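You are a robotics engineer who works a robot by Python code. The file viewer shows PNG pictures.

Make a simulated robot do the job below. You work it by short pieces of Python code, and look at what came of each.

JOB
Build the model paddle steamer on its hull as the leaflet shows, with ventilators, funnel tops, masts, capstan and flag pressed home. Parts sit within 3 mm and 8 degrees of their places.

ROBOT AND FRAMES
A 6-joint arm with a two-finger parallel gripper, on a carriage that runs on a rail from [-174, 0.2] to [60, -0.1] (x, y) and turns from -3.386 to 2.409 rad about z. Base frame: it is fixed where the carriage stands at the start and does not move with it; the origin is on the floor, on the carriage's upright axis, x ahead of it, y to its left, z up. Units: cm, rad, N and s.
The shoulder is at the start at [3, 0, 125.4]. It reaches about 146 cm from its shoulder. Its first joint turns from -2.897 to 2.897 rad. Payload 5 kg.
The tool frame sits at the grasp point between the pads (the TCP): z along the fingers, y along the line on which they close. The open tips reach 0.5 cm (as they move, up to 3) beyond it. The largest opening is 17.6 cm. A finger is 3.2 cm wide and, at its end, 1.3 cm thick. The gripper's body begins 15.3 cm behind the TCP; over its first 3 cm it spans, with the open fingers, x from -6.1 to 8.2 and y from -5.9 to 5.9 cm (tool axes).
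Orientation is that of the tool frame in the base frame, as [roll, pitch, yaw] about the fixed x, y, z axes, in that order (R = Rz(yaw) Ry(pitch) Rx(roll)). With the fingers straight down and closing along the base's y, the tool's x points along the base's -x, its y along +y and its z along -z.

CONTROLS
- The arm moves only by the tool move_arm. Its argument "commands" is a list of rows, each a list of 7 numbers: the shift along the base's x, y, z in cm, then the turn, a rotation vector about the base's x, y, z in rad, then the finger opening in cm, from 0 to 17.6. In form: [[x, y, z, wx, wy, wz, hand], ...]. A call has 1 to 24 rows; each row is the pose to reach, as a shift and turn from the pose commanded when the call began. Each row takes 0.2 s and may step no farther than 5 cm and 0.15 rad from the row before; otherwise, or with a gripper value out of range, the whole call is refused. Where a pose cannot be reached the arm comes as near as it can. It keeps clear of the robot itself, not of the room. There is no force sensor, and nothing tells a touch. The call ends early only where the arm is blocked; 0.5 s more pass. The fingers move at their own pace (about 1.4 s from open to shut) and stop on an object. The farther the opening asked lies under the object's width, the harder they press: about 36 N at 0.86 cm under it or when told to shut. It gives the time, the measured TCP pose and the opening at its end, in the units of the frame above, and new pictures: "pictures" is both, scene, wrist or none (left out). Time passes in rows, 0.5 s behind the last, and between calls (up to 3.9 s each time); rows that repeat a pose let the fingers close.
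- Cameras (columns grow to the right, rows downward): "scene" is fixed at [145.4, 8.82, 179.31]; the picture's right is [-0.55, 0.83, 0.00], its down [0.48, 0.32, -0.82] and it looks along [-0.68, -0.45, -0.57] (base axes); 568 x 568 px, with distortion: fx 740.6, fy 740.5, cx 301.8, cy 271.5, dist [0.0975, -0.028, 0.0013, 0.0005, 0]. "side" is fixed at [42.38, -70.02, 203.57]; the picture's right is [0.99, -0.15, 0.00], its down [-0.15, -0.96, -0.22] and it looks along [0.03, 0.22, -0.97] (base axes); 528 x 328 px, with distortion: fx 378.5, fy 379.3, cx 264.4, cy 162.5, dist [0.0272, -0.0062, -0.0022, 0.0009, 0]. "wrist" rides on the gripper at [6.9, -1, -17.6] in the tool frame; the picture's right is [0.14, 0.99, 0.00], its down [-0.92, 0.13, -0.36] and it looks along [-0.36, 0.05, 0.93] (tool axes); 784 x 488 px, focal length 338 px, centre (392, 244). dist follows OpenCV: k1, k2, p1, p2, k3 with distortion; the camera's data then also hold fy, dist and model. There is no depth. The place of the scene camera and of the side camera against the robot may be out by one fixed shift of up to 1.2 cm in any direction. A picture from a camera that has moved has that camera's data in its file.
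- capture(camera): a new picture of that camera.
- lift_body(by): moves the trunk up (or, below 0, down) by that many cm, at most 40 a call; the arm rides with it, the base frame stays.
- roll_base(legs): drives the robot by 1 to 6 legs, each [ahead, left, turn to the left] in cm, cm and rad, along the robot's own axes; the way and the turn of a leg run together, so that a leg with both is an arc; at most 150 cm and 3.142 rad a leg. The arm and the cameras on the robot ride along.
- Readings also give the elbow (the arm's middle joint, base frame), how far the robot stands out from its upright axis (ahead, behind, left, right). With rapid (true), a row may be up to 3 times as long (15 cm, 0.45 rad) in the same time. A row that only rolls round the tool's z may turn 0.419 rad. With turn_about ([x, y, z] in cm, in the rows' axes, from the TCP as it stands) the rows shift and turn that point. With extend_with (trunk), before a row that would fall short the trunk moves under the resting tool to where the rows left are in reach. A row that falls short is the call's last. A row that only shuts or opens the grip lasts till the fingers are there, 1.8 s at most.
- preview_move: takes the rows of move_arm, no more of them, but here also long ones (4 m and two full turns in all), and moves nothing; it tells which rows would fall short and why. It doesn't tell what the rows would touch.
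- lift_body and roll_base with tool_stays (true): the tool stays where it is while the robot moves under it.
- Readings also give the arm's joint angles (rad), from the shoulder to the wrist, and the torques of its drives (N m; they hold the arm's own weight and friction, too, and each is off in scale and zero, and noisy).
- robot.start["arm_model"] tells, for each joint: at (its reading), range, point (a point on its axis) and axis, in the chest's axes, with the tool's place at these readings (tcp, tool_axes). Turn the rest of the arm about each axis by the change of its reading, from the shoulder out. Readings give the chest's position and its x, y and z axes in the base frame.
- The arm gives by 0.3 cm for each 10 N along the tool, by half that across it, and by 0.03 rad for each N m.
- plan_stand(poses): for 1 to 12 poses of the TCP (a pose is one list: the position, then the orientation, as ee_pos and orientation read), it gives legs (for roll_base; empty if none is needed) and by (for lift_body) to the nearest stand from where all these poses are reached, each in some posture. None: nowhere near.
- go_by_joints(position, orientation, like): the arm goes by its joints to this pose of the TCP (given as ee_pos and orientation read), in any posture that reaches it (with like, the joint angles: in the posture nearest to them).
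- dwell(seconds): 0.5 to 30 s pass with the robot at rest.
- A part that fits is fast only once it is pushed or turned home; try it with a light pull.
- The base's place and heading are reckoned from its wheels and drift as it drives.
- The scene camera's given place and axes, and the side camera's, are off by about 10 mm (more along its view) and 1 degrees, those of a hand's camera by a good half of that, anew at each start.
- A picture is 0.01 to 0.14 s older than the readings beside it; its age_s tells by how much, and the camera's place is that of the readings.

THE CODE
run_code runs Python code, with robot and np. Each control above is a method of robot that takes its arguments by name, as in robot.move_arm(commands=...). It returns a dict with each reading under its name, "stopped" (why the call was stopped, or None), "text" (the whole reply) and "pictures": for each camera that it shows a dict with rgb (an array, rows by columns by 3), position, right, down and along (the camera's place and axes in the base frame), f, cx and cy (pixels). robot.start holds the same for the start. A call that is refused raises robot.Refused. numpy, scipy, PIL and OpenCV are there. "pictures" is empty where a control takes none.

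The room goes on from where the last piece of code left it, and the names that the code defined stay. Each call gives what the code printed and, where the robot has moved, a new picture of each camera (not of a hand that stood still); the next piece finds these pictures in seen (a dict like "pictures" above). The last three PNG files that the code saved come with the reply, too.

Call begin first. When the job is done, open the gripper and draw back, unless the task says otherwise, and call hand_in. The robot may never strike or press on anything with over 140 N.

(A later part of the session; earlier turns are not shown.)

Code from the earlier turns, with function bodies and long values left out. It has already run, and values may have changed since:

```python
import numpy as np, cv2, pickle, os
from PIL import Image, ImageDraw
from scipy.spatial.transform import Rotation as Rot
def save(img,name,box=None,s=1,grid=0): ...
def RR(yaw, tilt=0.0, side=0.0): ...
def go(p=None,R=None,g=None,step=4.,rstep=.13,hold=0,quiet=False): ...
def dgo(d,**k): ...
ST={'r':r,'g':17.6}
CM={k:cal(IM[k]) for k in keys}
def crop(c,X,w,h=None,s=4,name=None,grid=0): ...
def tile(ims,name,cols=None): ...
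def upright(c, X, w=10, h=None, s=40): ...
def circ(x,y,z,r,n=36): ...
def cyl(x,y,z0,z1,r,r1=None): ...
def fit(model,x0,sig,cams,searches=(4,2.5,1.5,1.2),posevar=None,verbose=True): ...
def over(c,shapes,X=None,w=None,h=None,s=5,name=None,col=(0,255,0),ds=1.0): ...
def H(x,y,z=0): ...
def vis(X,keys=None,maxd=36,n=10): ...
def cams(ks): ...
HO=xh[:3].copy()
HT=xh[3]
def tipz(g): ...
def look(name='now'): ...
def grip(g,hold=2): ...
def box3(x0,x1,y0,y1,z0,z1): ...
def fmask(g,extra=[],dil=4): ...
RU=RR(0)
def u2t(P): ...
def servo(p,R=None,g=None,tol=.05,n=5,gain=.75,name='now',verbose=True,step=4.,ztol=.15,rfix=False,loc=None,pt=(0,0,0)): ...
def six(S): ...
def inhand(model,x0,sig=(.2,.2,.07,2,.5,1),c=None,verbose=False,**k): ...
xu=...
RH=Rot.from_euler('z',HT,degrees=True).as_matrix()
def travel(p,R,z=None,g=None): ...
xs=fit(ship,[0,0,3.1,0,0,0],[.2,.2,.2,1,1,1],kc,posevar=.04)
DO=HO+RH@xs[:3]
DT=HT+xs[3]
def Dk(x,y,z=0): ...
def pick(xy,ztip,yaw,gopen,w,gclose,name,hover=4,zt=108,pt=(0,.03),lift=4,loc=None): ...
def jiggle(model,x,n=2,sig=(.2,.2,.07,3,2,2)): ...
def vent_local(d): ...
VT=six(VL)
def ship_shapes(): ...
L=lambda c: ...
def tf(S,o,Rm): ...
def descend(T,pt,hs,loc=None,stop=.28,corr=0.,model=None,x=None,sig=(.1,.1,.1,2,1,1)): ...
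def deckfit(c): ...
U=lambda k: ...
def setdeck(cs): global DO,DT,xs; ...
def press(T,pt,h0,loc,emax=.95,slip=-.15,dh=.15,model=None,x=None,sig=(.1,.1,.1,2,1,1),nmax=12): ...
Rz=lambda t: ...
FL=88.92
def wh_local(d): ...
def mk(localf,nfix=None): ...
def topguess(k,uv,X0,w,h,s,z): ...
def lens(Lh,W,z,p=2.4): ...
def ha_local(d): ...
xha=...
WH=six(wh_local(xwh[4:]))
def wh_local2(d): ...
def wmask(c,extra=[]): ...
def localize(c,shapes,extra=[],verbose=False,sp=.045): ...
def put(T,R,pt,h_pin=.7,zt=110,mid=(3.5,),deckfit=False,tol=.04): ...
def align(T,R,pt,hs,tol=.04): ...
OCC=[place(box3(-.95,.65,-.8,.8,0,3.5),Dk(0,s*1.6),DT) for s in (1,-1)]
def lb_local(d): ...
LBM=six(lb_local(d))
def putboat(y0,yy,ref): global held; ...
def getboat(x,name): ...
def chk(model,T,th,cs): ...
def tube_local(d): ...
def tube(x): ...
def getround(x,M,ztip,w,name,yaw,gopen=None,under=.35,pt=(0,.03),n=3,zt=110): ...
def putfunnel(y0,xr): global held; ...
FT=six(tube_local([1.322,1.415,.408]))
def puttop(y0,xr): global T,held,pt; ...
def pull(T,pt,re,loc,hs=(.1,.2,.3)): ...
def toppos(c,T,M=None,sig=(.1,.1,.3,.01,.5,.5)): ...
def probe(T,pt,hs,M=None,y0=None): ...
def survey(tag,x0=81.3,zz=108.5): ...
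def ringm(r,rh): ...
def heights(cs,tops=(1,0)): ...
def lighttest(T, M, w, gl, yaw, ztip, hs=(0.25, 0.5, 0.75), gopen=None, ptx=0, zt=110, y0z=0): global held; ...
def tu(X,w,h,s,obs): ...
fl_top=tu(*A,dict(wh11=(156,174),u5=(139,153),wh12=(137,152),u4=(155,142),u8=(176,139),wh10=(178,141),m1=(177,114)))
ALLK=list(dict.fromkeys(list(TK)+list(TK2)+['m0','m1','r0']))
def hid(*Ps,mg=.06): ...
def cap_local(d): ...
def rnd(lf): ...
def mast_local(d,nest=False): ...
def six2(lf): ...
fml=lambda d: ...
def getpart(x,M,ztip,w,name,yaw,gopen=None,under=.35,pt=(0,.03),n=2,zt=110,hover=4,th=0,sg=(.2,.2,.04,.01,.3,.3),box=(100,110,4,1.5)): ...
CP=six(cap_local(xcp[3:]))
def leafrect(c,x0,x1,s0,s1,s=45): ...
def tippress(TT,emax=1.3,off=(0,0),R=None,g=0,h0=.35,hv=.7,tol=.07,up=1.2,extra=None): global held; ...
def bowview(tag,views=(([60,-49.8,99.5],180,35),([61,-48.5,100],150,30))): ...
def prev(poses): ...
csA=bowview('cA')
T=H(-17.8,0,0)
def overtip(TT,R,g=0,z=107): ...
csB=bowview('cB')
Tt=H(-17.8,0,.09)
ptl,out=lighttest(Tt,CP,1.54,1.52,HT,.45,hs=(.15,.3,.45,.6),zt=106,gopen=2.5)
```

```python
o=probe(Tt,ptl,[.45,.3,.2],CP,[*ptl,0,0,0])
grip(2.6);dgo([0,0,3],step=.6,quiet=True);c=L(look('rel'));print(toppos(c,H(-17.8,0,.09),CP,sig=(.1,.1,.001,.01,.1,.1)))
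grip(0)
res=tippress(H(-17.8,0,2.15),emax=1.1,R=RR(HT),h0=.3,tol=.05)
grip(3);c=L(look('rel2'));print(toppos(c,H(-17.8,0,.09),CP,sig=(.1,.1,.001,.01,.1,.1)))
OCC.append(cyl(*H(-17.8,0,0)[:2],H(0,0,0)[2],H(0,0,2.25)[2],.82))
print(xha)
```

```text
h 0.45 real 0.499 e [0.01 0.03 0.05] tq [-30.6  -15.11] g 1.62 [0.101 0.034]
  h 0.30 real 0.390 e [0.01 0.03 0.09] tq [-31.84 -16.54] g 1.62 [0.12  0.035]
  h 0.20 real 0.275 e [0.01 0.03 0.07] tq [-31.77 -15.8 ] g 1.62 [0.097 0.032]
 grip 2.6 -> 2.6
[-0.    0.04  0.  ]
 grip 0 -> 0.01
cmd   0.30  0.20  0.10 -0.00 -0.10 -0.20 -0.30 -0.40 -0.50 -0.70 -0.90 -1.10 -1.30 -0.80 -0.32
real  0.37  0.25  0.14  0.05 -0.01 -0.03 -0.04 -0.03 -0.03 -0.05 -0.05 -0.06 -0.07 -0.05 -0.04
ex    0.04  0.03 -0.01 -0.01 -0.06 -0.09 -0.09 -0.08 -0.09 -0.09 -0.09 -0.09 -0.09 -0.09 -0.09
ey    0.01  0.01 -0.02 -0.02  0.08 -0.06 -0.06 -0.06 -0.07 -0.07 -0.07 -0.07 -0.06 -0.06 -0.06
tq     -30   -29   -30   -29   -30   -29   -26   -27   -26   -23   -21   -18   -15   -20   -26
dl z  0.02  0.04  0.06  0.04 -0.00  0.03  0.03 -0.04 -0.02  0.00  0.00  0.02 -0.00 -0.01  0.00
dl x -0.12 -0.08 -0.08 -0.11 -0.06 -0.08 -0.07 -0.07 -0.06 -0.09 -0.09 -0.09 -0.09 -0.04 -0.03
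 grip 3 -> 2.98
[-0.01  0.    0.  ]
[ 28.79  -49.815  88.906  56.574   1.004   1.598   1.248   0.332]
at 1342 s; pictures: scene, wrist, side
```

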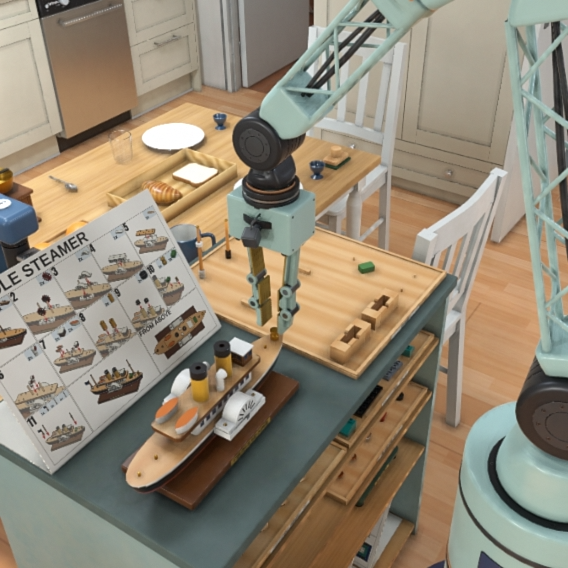

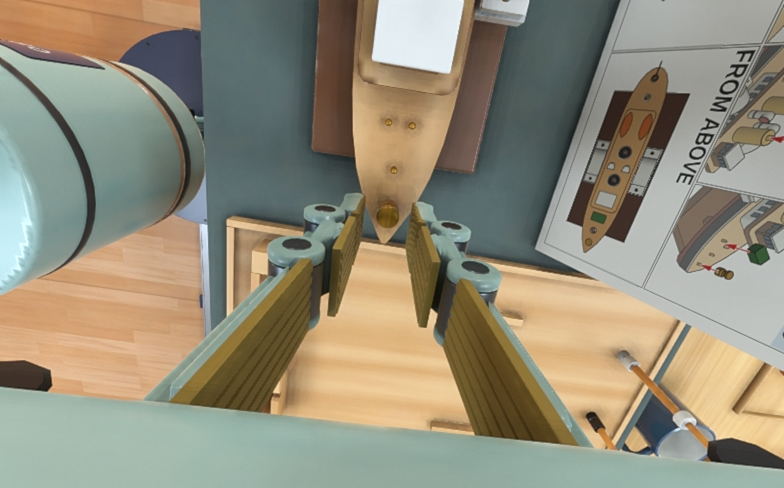

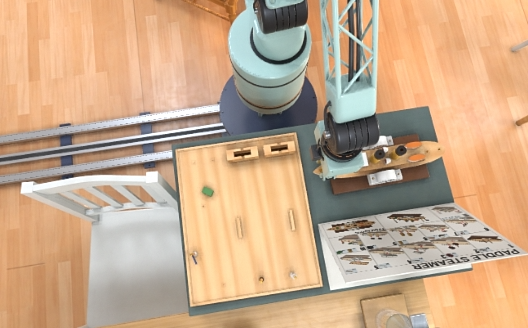

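```python
HA=six(ha_local(xha[4:]))
held=[]
y0=getpart(xha,HA,FL+.3,3.2,'ha',xha[3],gopen=4.2,pt=(.6,.03),zt=107,sg=(.2,.2,.04,2,.3,.3),box=(100,100,4,.6))
```

```text
servo 2 z 95.99 e [ 0.04 -0.01 -0.09] er [ 3.1 -1.5 -2.7] off [-0.04  0.07 -0.11] gap 4.19
 servo 1 z 92.99 e [-0.03  0.03 -0.08] er [ 3.4 -0.  -1.4] off [ 0.01 -0.03 -0.02] gap 4.19
 servo 2 z 91.99 e [ 0.02  0.04 -0.04] er [ 3.  -0.2 -1.9] off [ 0.01 -0.14 -0.02] gap 4.19
 grip 3.5500000000000003 -> 3.58
 grip 2.85 -> 3.21
[ 0.559  0.027 -3.043]
  inhand [ 0.561  0.042 -3.019  0.279  0.021 -0.077] gap 4.19
  inhand [ 0.575  0.026 -3.033  0.067  0.001 -0.053] gap 3.21
  inhand [ 0.579  0.011 -3.013  0.113  0.001 -0.061] gap 3.21
  inhand [ 0.581  0.018 -3.009  0.091  0.029 -0.084] gap 3.21
at 1359 s; pictures: scene, wrist, side, a.png
```

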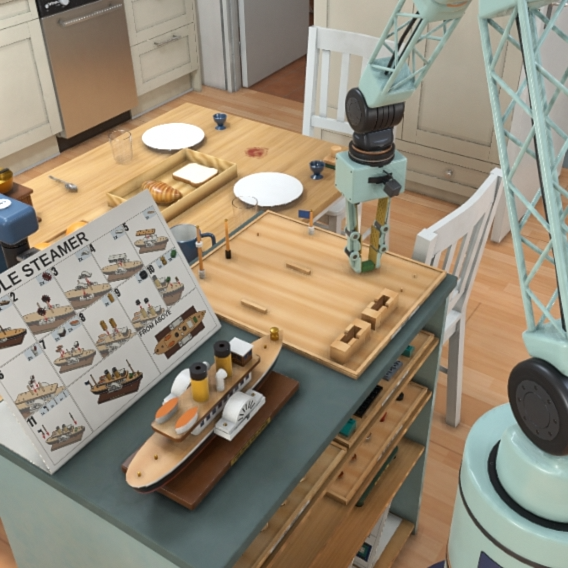

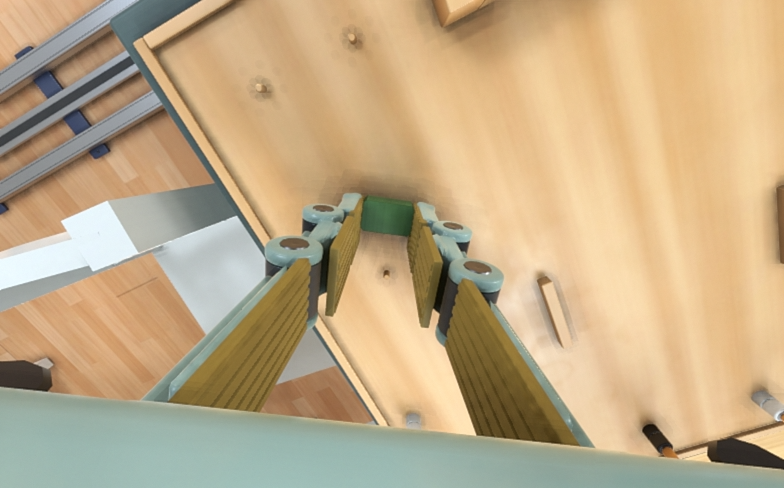

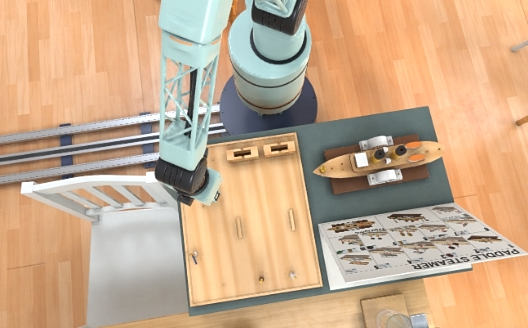

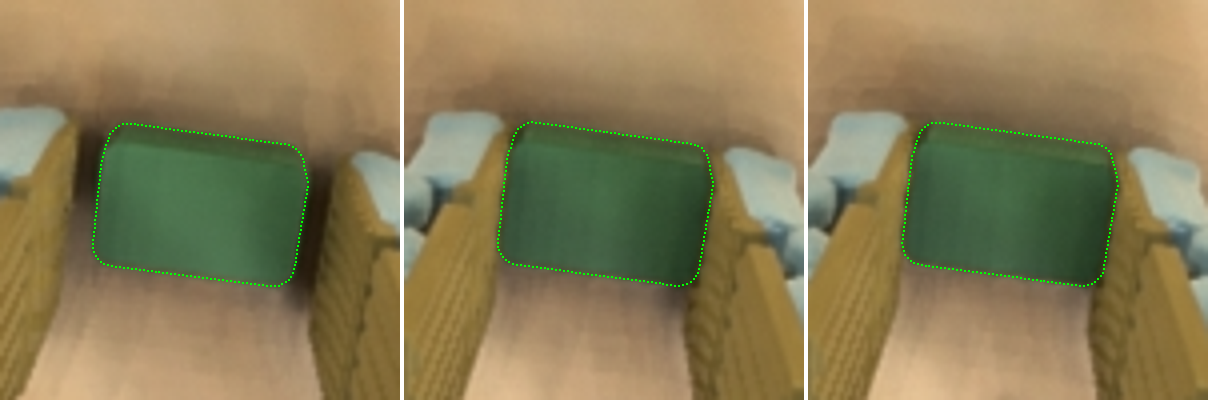

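```python
dgo([0,0,3],step=.5,quiet=True);look();assert CM['now']['gap']>3.0
sg_=(.2,.2,.03,2,.3,.3)
y1=inhand(HA,y0,sig=sg_)
pt=np.array(y0[:3]);R=RR(HT-y0[3]);T=H(-11.7,0,0)
held=[u2t(box3(pt[0]-1.05,pt[0]+1.05,-1.65,1.65,pt[2],pt[2]+1.3))]
put(T+[0,0,3],R,pt,mid=(3.5,),zt=108)
c=align(T,R,pt,(6,3,1.25));y=inhand(HA,y0,sig=sg_)
over(c,ship_shapes()+tf(HA(y),c['p'],c['R']@RU.T),T+[2,0,1],220,240,3,'a.png');print(c['dloc'])
if np.abs(c['e'][:2]).max()<.07 and np.abs(y[:2]-pt[:2]).max()<.06:
    out=descend(T,pt,[1.0,.85,.7,.55,.4,.25,.1,-.05,-.2],L,corr=.4,model=HA,x=y0,stop=.2,sig=(.2,.2,.02,1,1,1))
```

```text
inhand [ 0.578  0.036 -3.045 -0.238 -0.001  0.067] gap 3.21
 servo 1 z 100.55 e [-0.    0.06  0.02] er [ 1.1 -4.4  1.2] off [0.08 0.   0.13] gap 3.21
 servo 1 z 97.55 e [ 0.04  0.   -0.06] er [ 1.  -3.8  2.1] off [ 0.01 -0.12  0.13] gap 3.21
 servo 7 z 95.80 e [0.03 0.06 0.02] er [ 0.8 -3.9  1.7] off [-0.03 -0.04  0.13] gap 3.21
  inhand [ 0.599  0.047 -3.025 -0.179  0.001 -0.131] gap 3.21
[-0.044 -0.023 -0.032]
  h 1.00 real 0.97 e [-0.02  0.11 -0.03] er [-0.2 -4.4  1.8] g 3.21 tq [-31. -16.] hand [ 0.61  0.02 -3.03 -0.21 -0.09 -0.91]
  h 0.85 real 0.76 e [ 0.03  0.02 -0.09] er [ 0.8 -3.5  2.2] g 3.21 tq [-32. -16.] hand [ 0.61  0.04 -3.03 -0.24 -0.09 -0.99]
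  h 0.70 real 0.66 e [ 0.02  0.02 -0.04] er [ 0.7 -3.8  1.9] g 3.21 tq [-31. -15.] hand [ 0.61  0.04 -3.03 -0.18 -0.07 -1.  ]
  h 0.55 real 0.52 e [ 0.02  0.01 -0.03] er [ 0.4 -4.1  1.9] g 3.21 tq [-31. -16.] hand [ 0.61  0.03 -3.03 -0.18 -0.08 -1.11]
  h 0.40 real 0.40 e [-0.01  0.02 -0.  ] er [ 1.9 -2.6  2.3] g 3.21 tq [-30. -15.] hand [ 0.61  0.03 -3.03 -0.11 -0.07 -1.07]
  h 0.25 real 0.29 e [-0.01 -0.03  0.04] er [ 2.5 -1.8  3.1] g 3.21 tq [-31. -16.] hand [ 0.61  0.04 -3.03 -0.12 -0.05 -1.19]
  h 0.10 real 0.16 e [ 0.   -0.01  0.06] er [ 2.  -3.2  1.4] g 3.21 tq [-33. -15.] hand [ 0.61  0.03 -3.03 -0.09 -0.06 -1.3 ]
  h -0.05 real 0.04 e [-0.02 -0.04  0.09] er [ 3.  -2.   3.2] g 3.21 tq [-31. -16.] hand [ 0.61  0.03 -3.03 -0.06 -0.04 -1.27]
  h -0.20 real -0.06 e [-0.03 -0.05  0.14] er [ 3.7 -2.4  2.5] g 3.21 tq [-32. -18.] hand [ 0.61  0.04 -3.03 -0.16 -0.08 -1.31]
  contact
at 1381 s; pictures: scene, wrist, side, a.png
```

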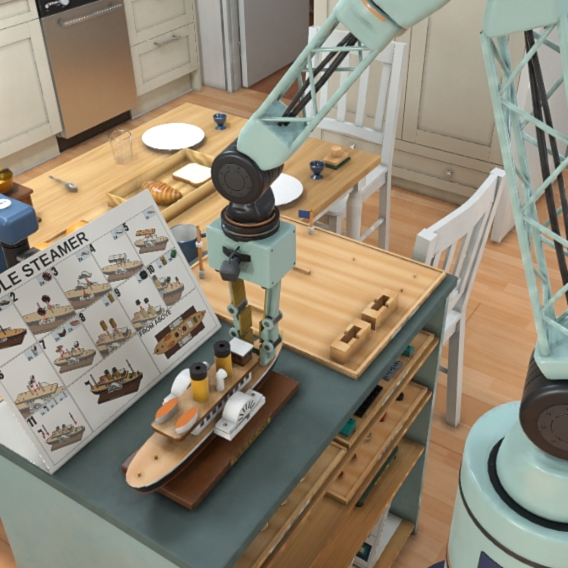

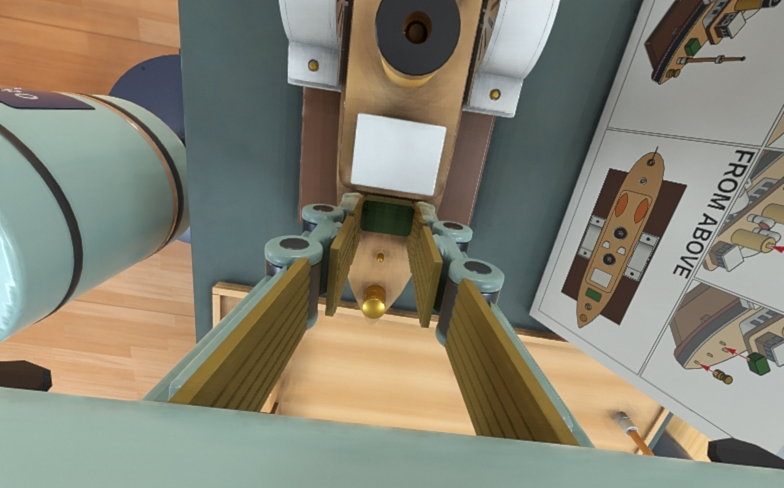

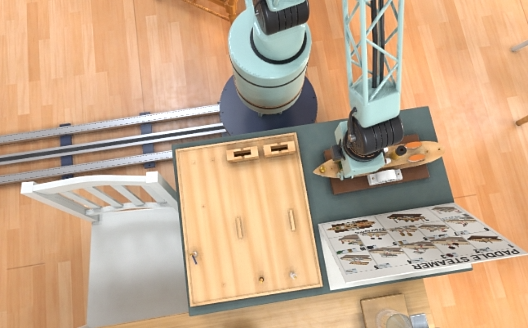

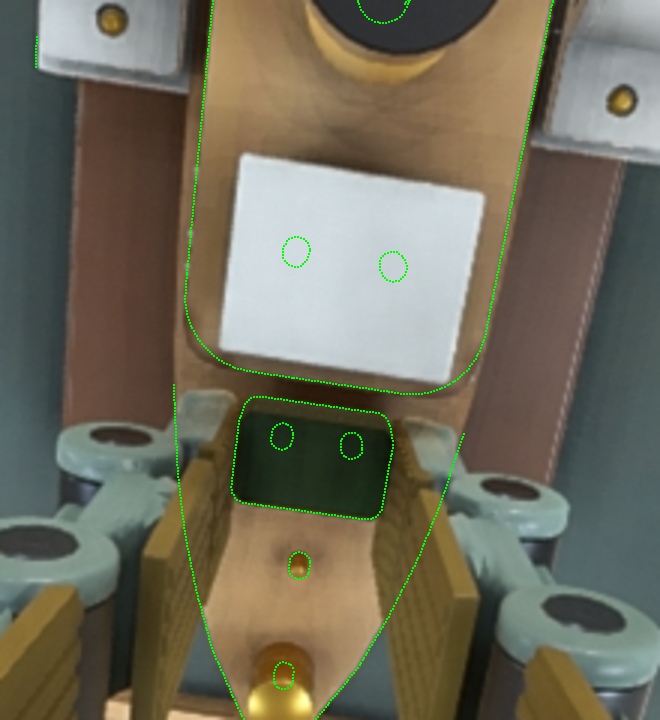

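```python
o=probe(T,pt,[-.35,-.2],HA,y0)
grip(4.2);dgo([0,0,3],step=.5,quiet=True);dgo([-.5,0,5],step=1.5,hold=2,quiet=True)
held=[];c=L(look('ha2'));c['mask']=fmask(c['gap']);x=chk(HA,T,HT,[c])
over(c,HA(x),T+[-1,0,1],160,160,4,'a.png')
OCC.append(box3(-1.05,1.05,-1.65,1.65,0,1.3)@RH.T+T)
```

```text
h -0.35 real -0.062 e [-0.03 -0.05  0.29] tq [-29.95 -15.59] g 3.21 [0.597 0.031]
  h -0.20 real -0.060 e [-0.03 -0.05  0.14] tq [-32.06 -18.1 ] g 3.21 [0.594 0.024]
 grip 4.2 -> 4.15
[-0.23 -0.05 -0.26] [-0.8 -0.   7.3] sd z 0.18
at 1387 s; pictures: scene, wrist, side, a.png
```

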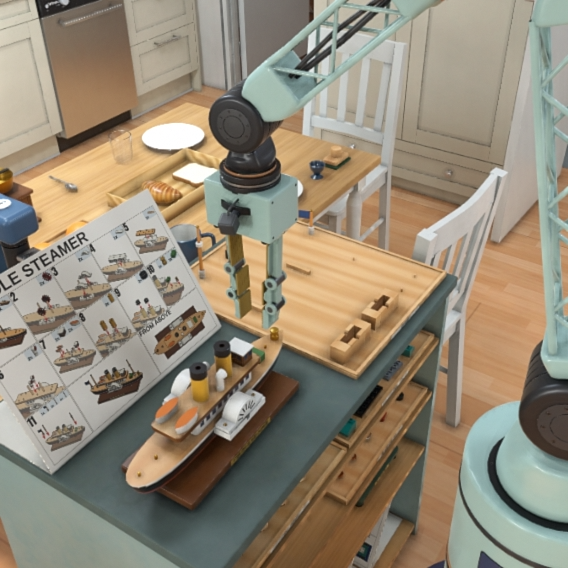

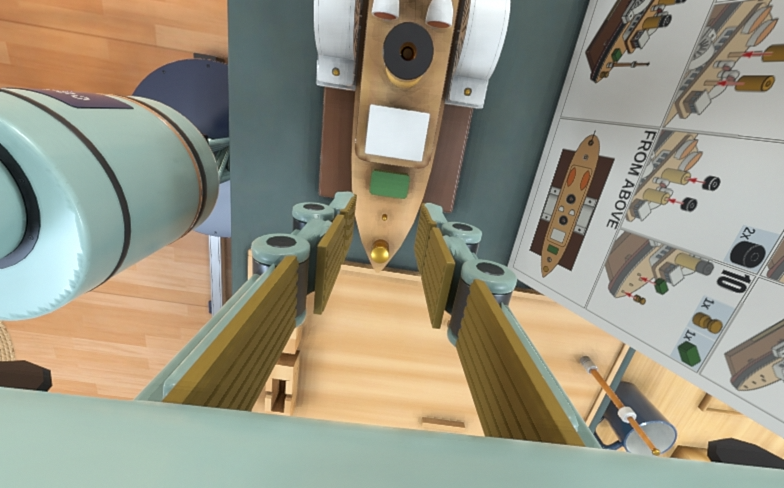

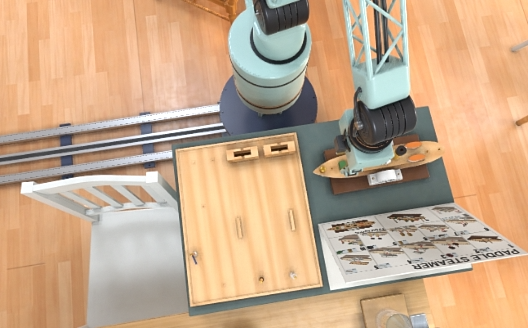

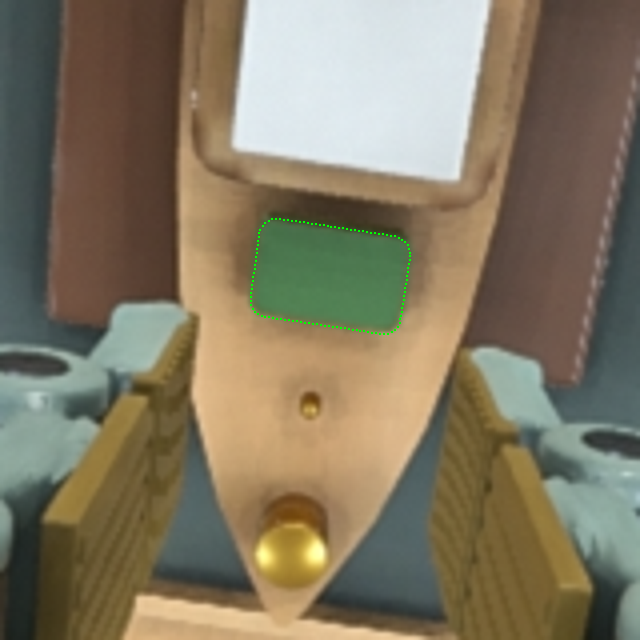

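```python
go([68,-49.7,109],RR(HT),17.6,quiet=True)
V=[([72,-49.5,107.5],0,25),([84,-49.3,107.5],0,25),([97,-49,106],0,30),([95,-48.5,107],45,28),([91,-48.5,107],90,22),([82,-49,107],90,20),([74,-50,107],100,15),([70,-49.5,107],150,25),([72,-49.5,107],180,30),([84,-49.3,107.5],180,25),([80,-49.5,107.5],225,25),([82,-49.5,107.5],270,22),([91,-49.3,107.5],262,22)]
r=prev([(p,RR(y,t)) for p,y,t in V])
```

```text
would fall short: row 11, 12, 13 (row 11: joint 6 at its end (1 is at the shoulder); short by 0.8 cm and 1.204 rad; another posture of the arm reaches the last pose; with extend_with the robot looks for a place from which the rows are in reach)
at 1388 s; pictures: scene, wrist, side
```

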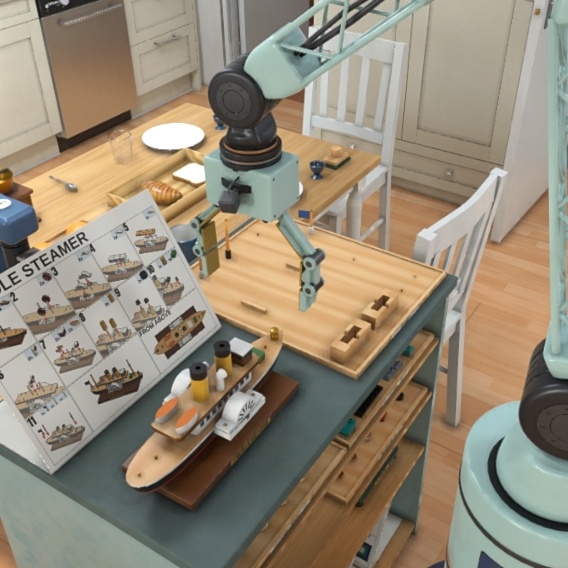

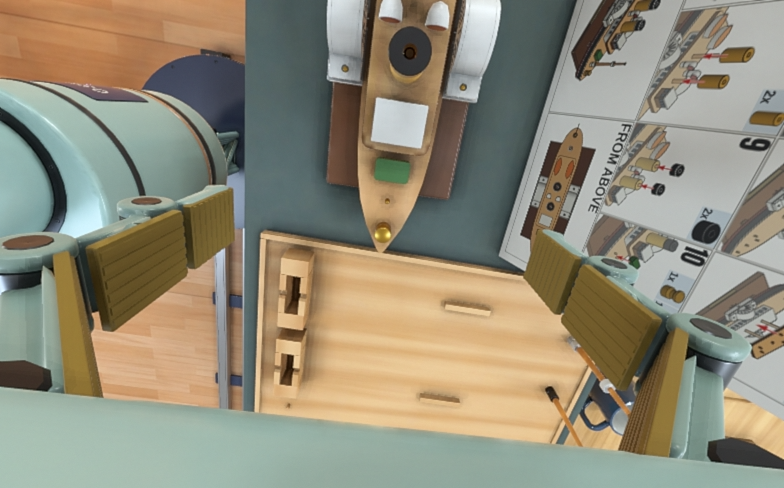

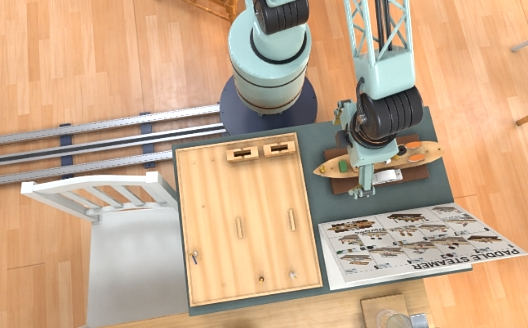

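```python
SV=[]
def okgo(p,R):
    rows=[[*map(float,np.array(p,float)-ST['p']),*map(float,Rot.from_matrix(R@ST['R'].T).as_rotvec()),ST['g']]]
    t=robot.preview_move(commands=rows)['text']
    if 'every row' not in t: print('skip',p,t[:200]);return False
    go(p,R,hold=2,quiet=True);return True
held=[]
for i,(p,y,t) in enumerate(V):
    if okgo(p,RR(y,t)):
        c=CM['sv%d'%i]=L(look('sv%d'%i));SV.append('sv%d'%i)
go([86,-49.3,110],RR(200),quiet=True);go([80,-49.3,110],RR(110),quiet=True)
print(SV,[np.round(CM[k]['dloc'],2).tolist() for k in SV])
tile([Image.fromarray(upright(CM[k],H(0,0,2),44,30,11.5)['rgb']) for k in SV],'a.png',3)
```

```text
['sv0', 'sv1', 'sv2', 'sv3', 'sv4', 'sv5', 'sv6', 'sv7', 'sv8', 'sv9', 'sv10', 'sv11', 'sv12'] [[-0.07, -0.05, 0.02], [-0.06, 0.02, -0.1], [-0.19, -0.01, -0.03], [-0.07, -0.03, -0.02], [-0.03, 0.04, -0.0], [-0.02, 0.06, -0.02], [-0.05, 0.03, -0.09], [0.01, -0.02, -0.13], [0.02, 0.03, -0.06], [-0.11, 0.01, -0.08], [-0.07, -0.01, 0.02], [-0.09, -0.02, 0.04], [-0.09, -0.02, -0.01]]
at 1414 s; pictures: scene, wrist, side, a.png
```

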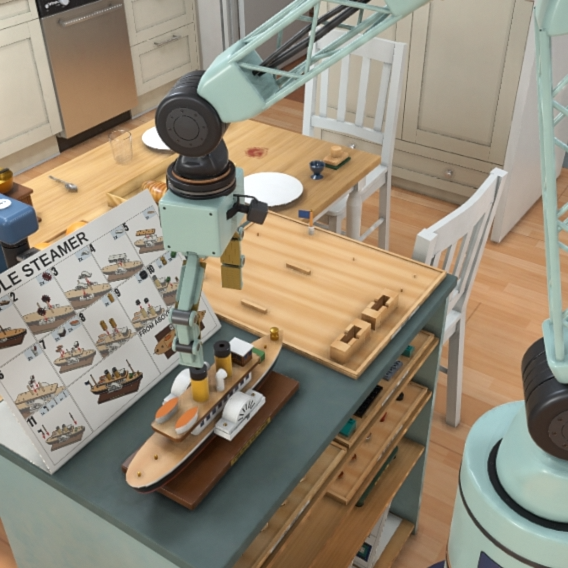

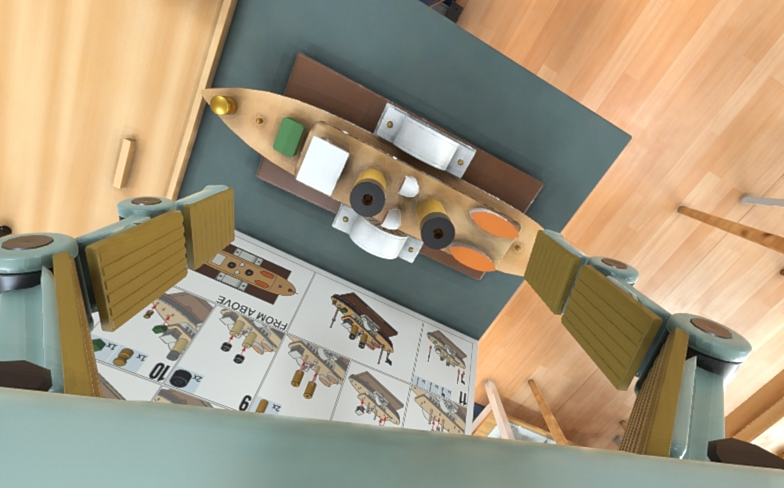

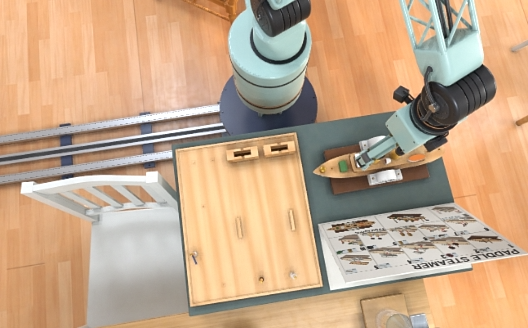

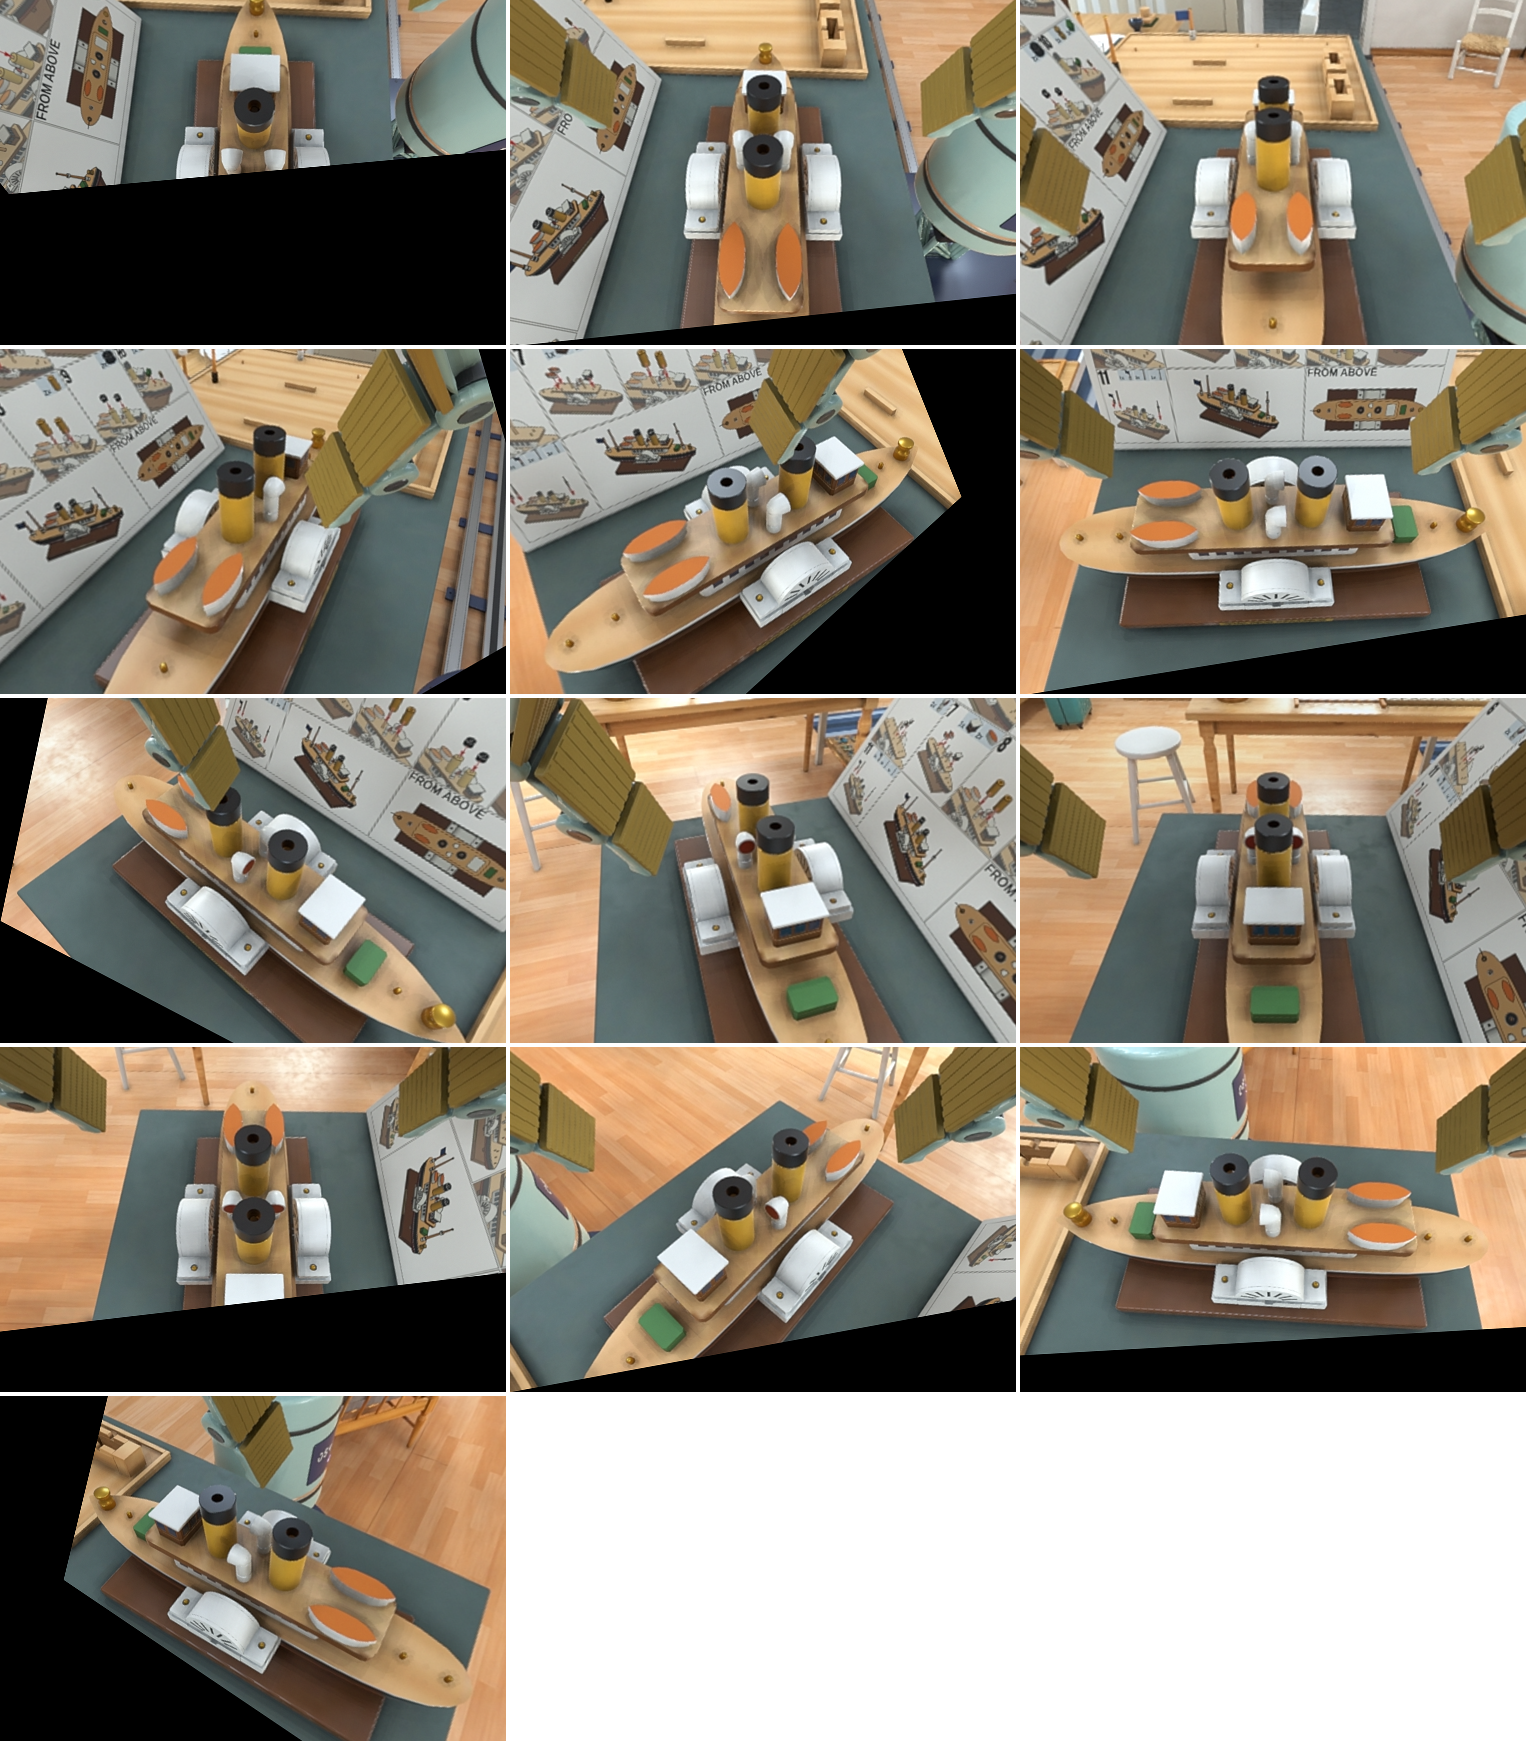

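```python
print(DO,DT,xs)
for P in OCC: print(np.round((P.mean(0)-HO)@RH,2),np.round(np.ptp((P-HO)@RH,axis=0),2))
```

```text
[ 81.413 -49.371  97.721] 0.9637440538465296 [ 0.059 -0.021  3.171 -0.371 -0.063  0.062]
[-0.1   1.57  4.9 ] [1.61 1.61 3.5 ]
[-0.12 -1.63  4.9 ] [1.61 1.61 3.5 ]
[-7.38 -0.04  4.51] [3.21 4.01 2.7 ]
[ 8.48 -1.9   3.89] [5.2  1.81 1.45]
[8.49 1.86 3.89] [5.2  1.81 1.45]
[-3.   -0.    5.42] [2.6 2.6 4.5]
[3.   0.   5.42] [2.6 2.6 4.5]
[ 3.  -0.   8.4] [2.66 2.66 1.6 ]
[-17.8   -0.     1.12] [1.64 1.64 2.25]
[-11.7   -0.     0.65] [2.1 3.3 1.3]
at 1414 s; pictures: none, as the robot has not moved
```

```python
def cs_(ks): return [dict(CM[k],mask=fmask(CM[k]['gap'])) for k in ks]
S=lambda *i:cs_(['sv%d'%j for j in i])
def chk2(nm,model,T,th,cs,sig=(.2,.2,.3,4,2,2),pv=None):
    x=fit(model,[*T,th,0,0],sig,cs,verbose=False,posevar=pv,searches=(3,2,1.5,1.2));print(nm,np.round((x[:3]-T)@RH,2),np.round([x[3]-th,x[4],x[5]],1),'sd',np.round(fit.sd,2));return x
ims=[]
for nm,M,Tn,th,ks,box,sig in [('hatch',HA,H(-11.7,0,0),HT,(6,7,8,10),60,None),('boat far',LBM,Dk(8.5,-1.85),DT,(1,2,3,4,5,11,12),100,None),('boat near',LBM,Dk(8.5,1.85),DT,(1,2,3,4,5,11,12),100,None),('wheelhouse',WH,Dk(-7.4,0),DT,(0,5,6,7,8,10,11),100,None),
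  ('top fore',FT,H(-3,0,7.72),0,(0,3,5,6,7,10,11,12),70,(.2,.2,.3,.01,2,2)),('top aft',FT,H(3,0,7.72),0,(1,3,4,5,7,10,11,12),70,(.2,.2,.3,.01,2,2)),('capstan',CP,H(-17.8,0,0),0,(0,5,6,7,8,11),60,(.2,.2,.3,.01,2,2))]:
    cs=S(*ks);x=chk2(nm,M,Tn,th,cs,sig or (.2,.2,.3,4,2,2))
    ims+=[over(c,M(x),x[:3]+[0,0,1],box,box,300/box) for c in (cs[0],cs[1],cs[len(cs)//2],cs[-2],cs[-1])]
tile(ims,'a.png',5)
```

```text
hatch [ 0.   -0.04  0.06] [-0.3  0.5  0.1] sd [0.01 0.01 0.01 0.26 0.72 0.54]
boat far [-0.07  0.07  0.06] [0.5 5.5 0.7] sd [0.01 0.01 0.01 0.12 0.55 0.23]
boat near [-0.04  0.05  0.05] [0.2 0.2 0.5] sd [0.01 0.02 0.01 0.12 0.54 0.22]
wheelhouse [ 0.02 -0.03  0.  ] [-0.4  0.1 -0.5] sd [0.01 0.   0.   0.09 0.11 0.13]
top fore [-0.02  0.01  0.03] [ 0.  -0.2  0.1] sd [0.   0.01 0.   0.01 0.34 0.3 ]
top aft [ 0.   -0.01  0.03] [-0.  -0.7 -0.1] sd [0.01 0.01 0.   0.01 0.36 0.32]
capstan [0.02 0.01 0.1 ] [-0.  -0.   0.3] sd [0.01 0.01 0.01 0.01 0.34 0.34]
at 1414 s; pictures: none, as the robot has not moved
```

```python
tile([Image.fromarray(upright(CM[k],Dk(8.5,0,.8),9,8,55)['rgb']) for k in ('sv1','sv2','sv3','sv4','sv11','sv12')],'a.png',3)
cs=S(1,2,3,4,5,11,12)
ims=[]
for yy in (-1.85,1.85):
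    x=chk2('boat',LBM,Dk(8.5,yy),DT,cs)
    ims+=[over(c,LBM(x),x[:3]+[0,0,1.2],90,90,4) for c in cs]
tile(ims,'b.png',4)
print([ (np.round(P.mean(0),2),np.round(np.ptp(P,axis=0),2)) for P,o in LBM([0,0,0,0,0,0])])
```

```text
boat [-0.07  0.07  0.06] [0.5 5.5 0.7] sd [0.01 0.01 0.01 0.12 0.55 0.23]
boat [-0.04  0.05  0.05] [0.2 0.2 0.5] sd [0.01 0.02 0.01 0.12 0.54 0.22]
[(array([-0. ,  0. ,  1.4]), array([5.18, 1.7 , 0.  ]))]
at 1414 s; pictures: a.png, b.png
```

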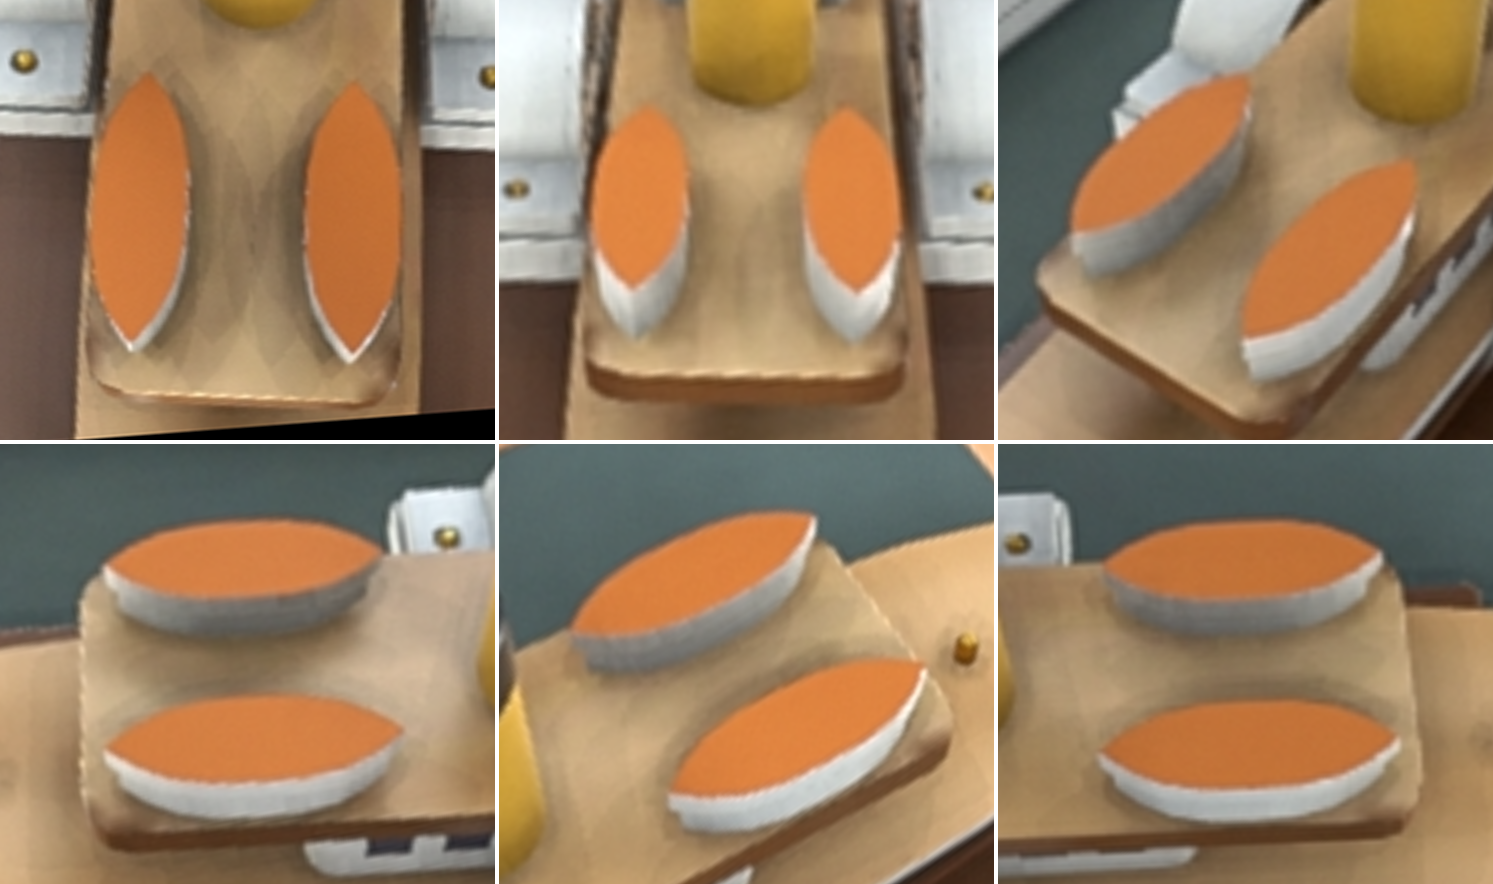

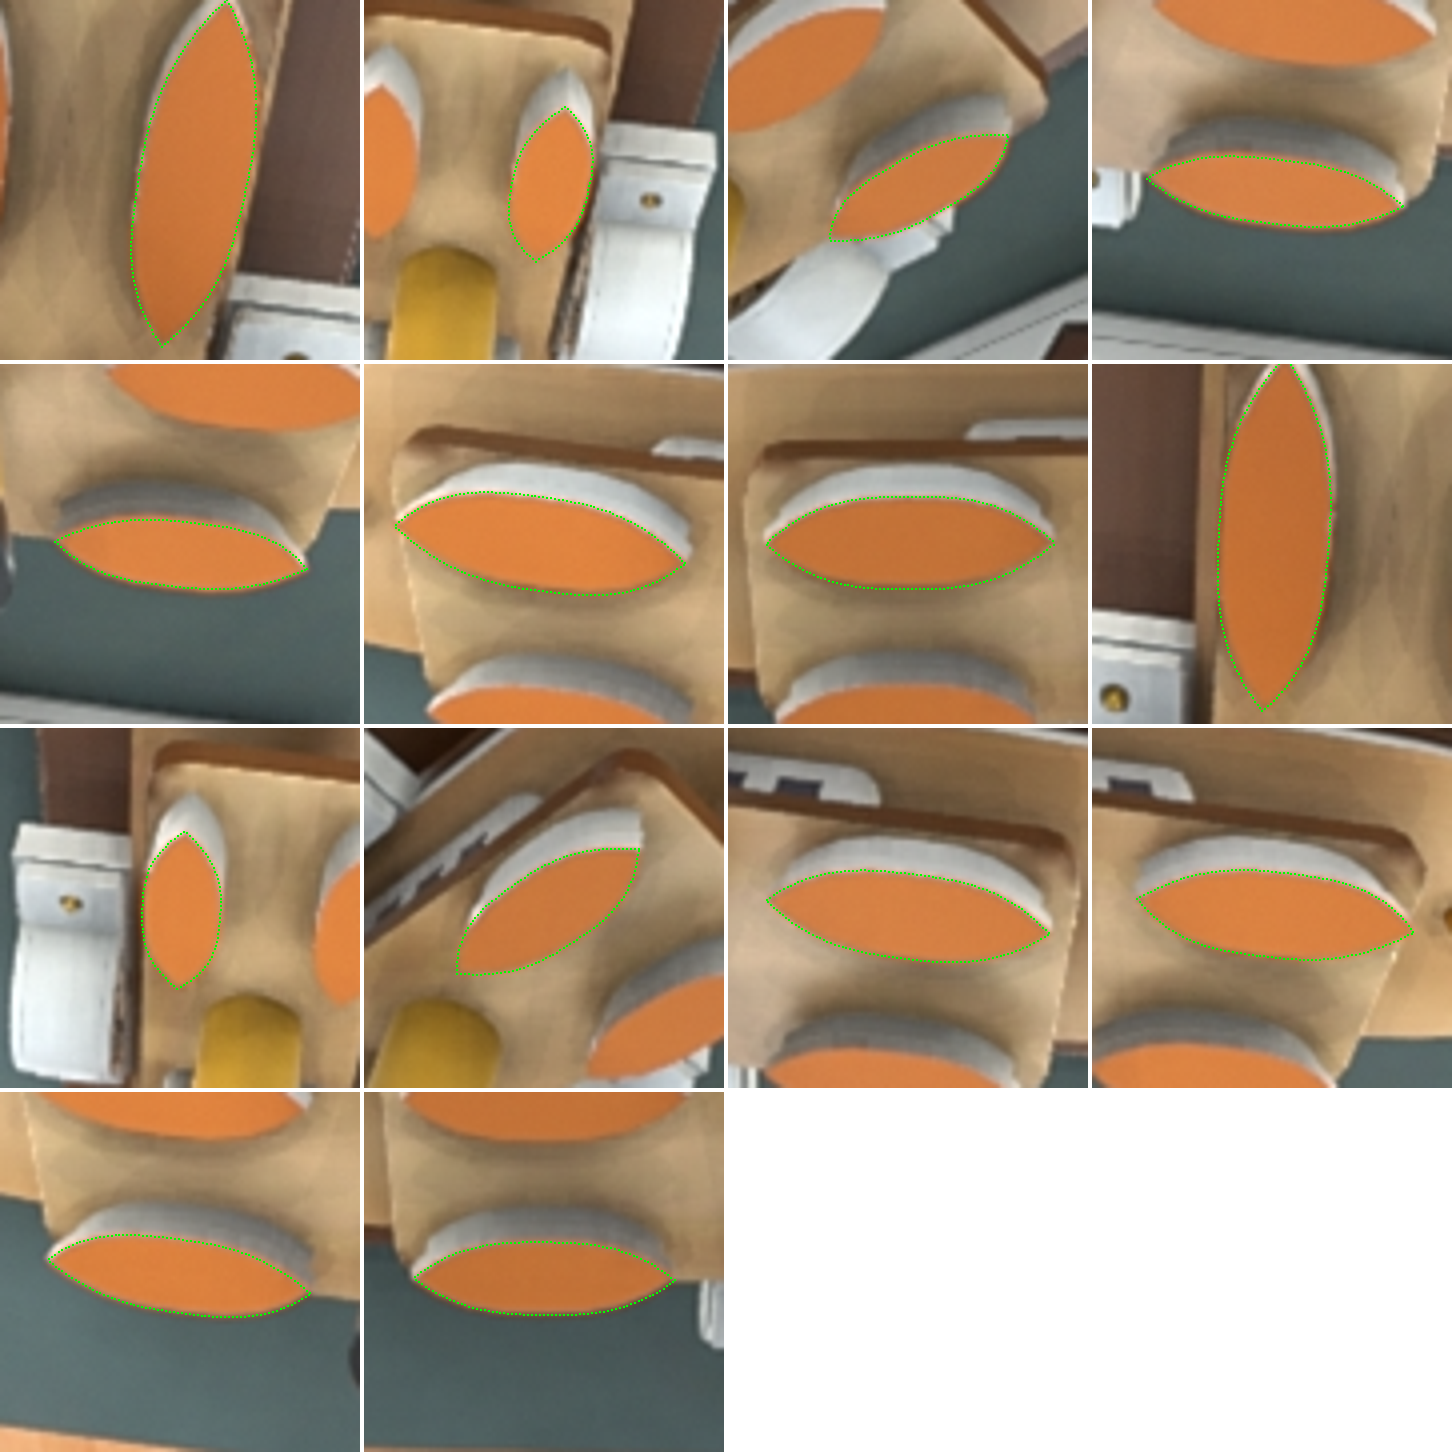

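```python
P0=LBM([0,0,0,0,0,0])[0][0]
LB2=lambda x:tf([(P0*[x[6],x[7],1],{'chan':[-1,1,0],'minG':4})],np.array(x[:3]),Rot.from_euler('xyz',[x[4],x[5],x[3]],degrees=True).as_matrix())
for yy in (-1.85,1.85):
    Tn=Dk(8.5,yy);x=fit(LB2,[*Tn,DT,0,0,1,1],[.2,.2,.3,4,4,4,.03,.05],cs,verbose=False,searches=(3,2,1.5,1.2));print(np.round((x[:3]-Tn)@RH,2),np.round([x[3]-DT,*x[4:]],2))
print(xu[4:])
for yy in (-1.6,1.6):
    x=chk2('vent',VT,Dk(0,yy),180+DT,S(5,6,11,12,4,10) if yy<0 else S(5,6,4,3,11,7))
    ims=[over(c,VT(x),x[:3]+[0,0,2],70,70,4) for c in S(5,6,11,12,4,10)];tile(ims,'a.png' if yy<0 else 'b.png',6)
```

```text
[-0.04 -0.12  0.02] [ 0.3  -1.75 -0.36  1.01  1.  ]
[-0.01  0.06  0.02] [ 0.48  1.13 -0.28  1.    1.  ]
[-9.788 11.614  2.88   1.368  0.451 -7.408  0.901  1.604  7.313  9.717  1.906  0.702]
vent [ 0.   -0.    0.08] [-0.5 -0.   0.3] sd [0.01 0.01 0.01 0.69 0.26 0.19]
vent [-0.02 -0.01  0.06] [0.8 0.3 0.1] sd [0.01 0.01 0.01 0.72 0.26 0.21]
at 1414 s; pictures: a.png, b.png
```

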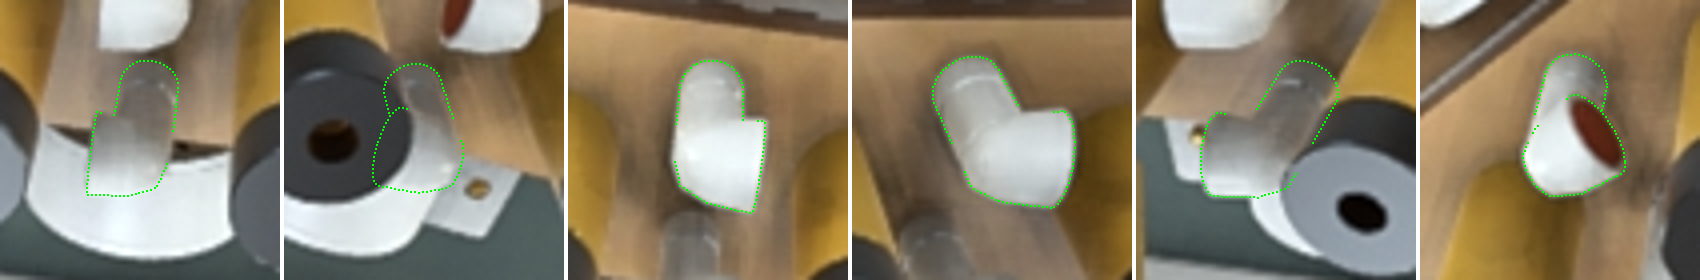

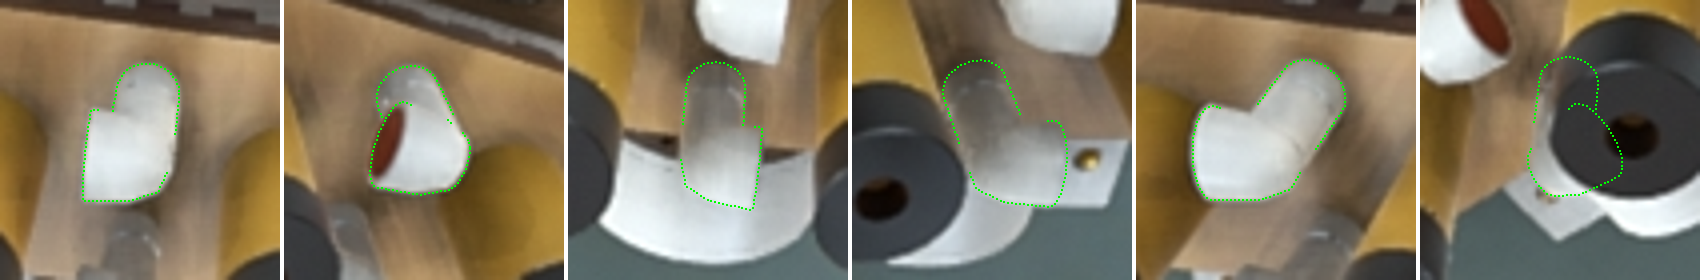

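```python
def flag_local(d):
    rf,hf,r0,r1,ht,rc,lc,z0,z1,t=d
    foot=cyl(0,0,0,hf,rf);pole=cyl(0,0,hf,ht-.3,r0,r1);cap=np.r_[circ(0,0,ht-.3,rc*.9),circ(0,0,ht-.15,rc),circ(0,0,ht,rc*.75)]
    cl=box3(.3,lc,-t,t,z0,z1)
    return [(foot,{'filt':hid(pole,cap,cl,mg=.08),'minG':4}),(pole,{'filt':lambda X,c:(X[:,2]>hf+.1)&(X[:,2]<ht-.4)&hid(cap,cl)(X,c),'minG':4}),(cap,{'filt':lambda X,c:((X[:,2]>ht-.2)|hid(pole)(X,c)),'minG':4}),(cl,{'filt':lambda X,c:(X[:,0]>.5)&hid(pole,cap)(X,c),'minG':4})]
FM_=lambda x:tf(flag_local(x[6:]),np.array(x[:3]),Rot.from_euler('xyz',[x[4],x[5],x[3]],degrees=True).as_matrix())
kg=vis(fl_top-[0,0,3],keys=ALLK,maxd=42,n=10);print(kg)
xfl=fit(FM_,[22.8,-67.64,FL+.04,-72.4,0,0,.6,1.95,.37,.22,6.25,.35,3.0,3.9,5.85,.07],[.2,.2,.05,3,1,1,.05,.2,.1,.1,.3,.1,.2,.2,.2,.05],cams(kg),searches=(3,2,1.5,1.2),posevar=.03)
tile([over(c,FM_(xfl),xfl[:3]+[.3,-1,3.5],110,110,3) for c in fit.cams[:8]],'a.png',4)
FG=six(flag_local(xfl[6:]))
```

```text
['wh11', 'u5', 'wh12', 'u4', 'u8', 'wh10', 'wh8', 't10', 't5', 'wh9']
fit [ 22.762 -67.641  88.974 -71.944  -0.133  -0.001   0.651   1.882   0.359   0.207   6.23    0.354   2.98    3.929   5.783   0.068] 
 sd [0.013 0.013 0.031 0.102 0.068 0.081 0.004 0.042 0.008 0.01  0.028 0.005 0.008 0.027 0.026 0.004] n 1180 med 0.1
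at 1414 s; pictures: a.png
```

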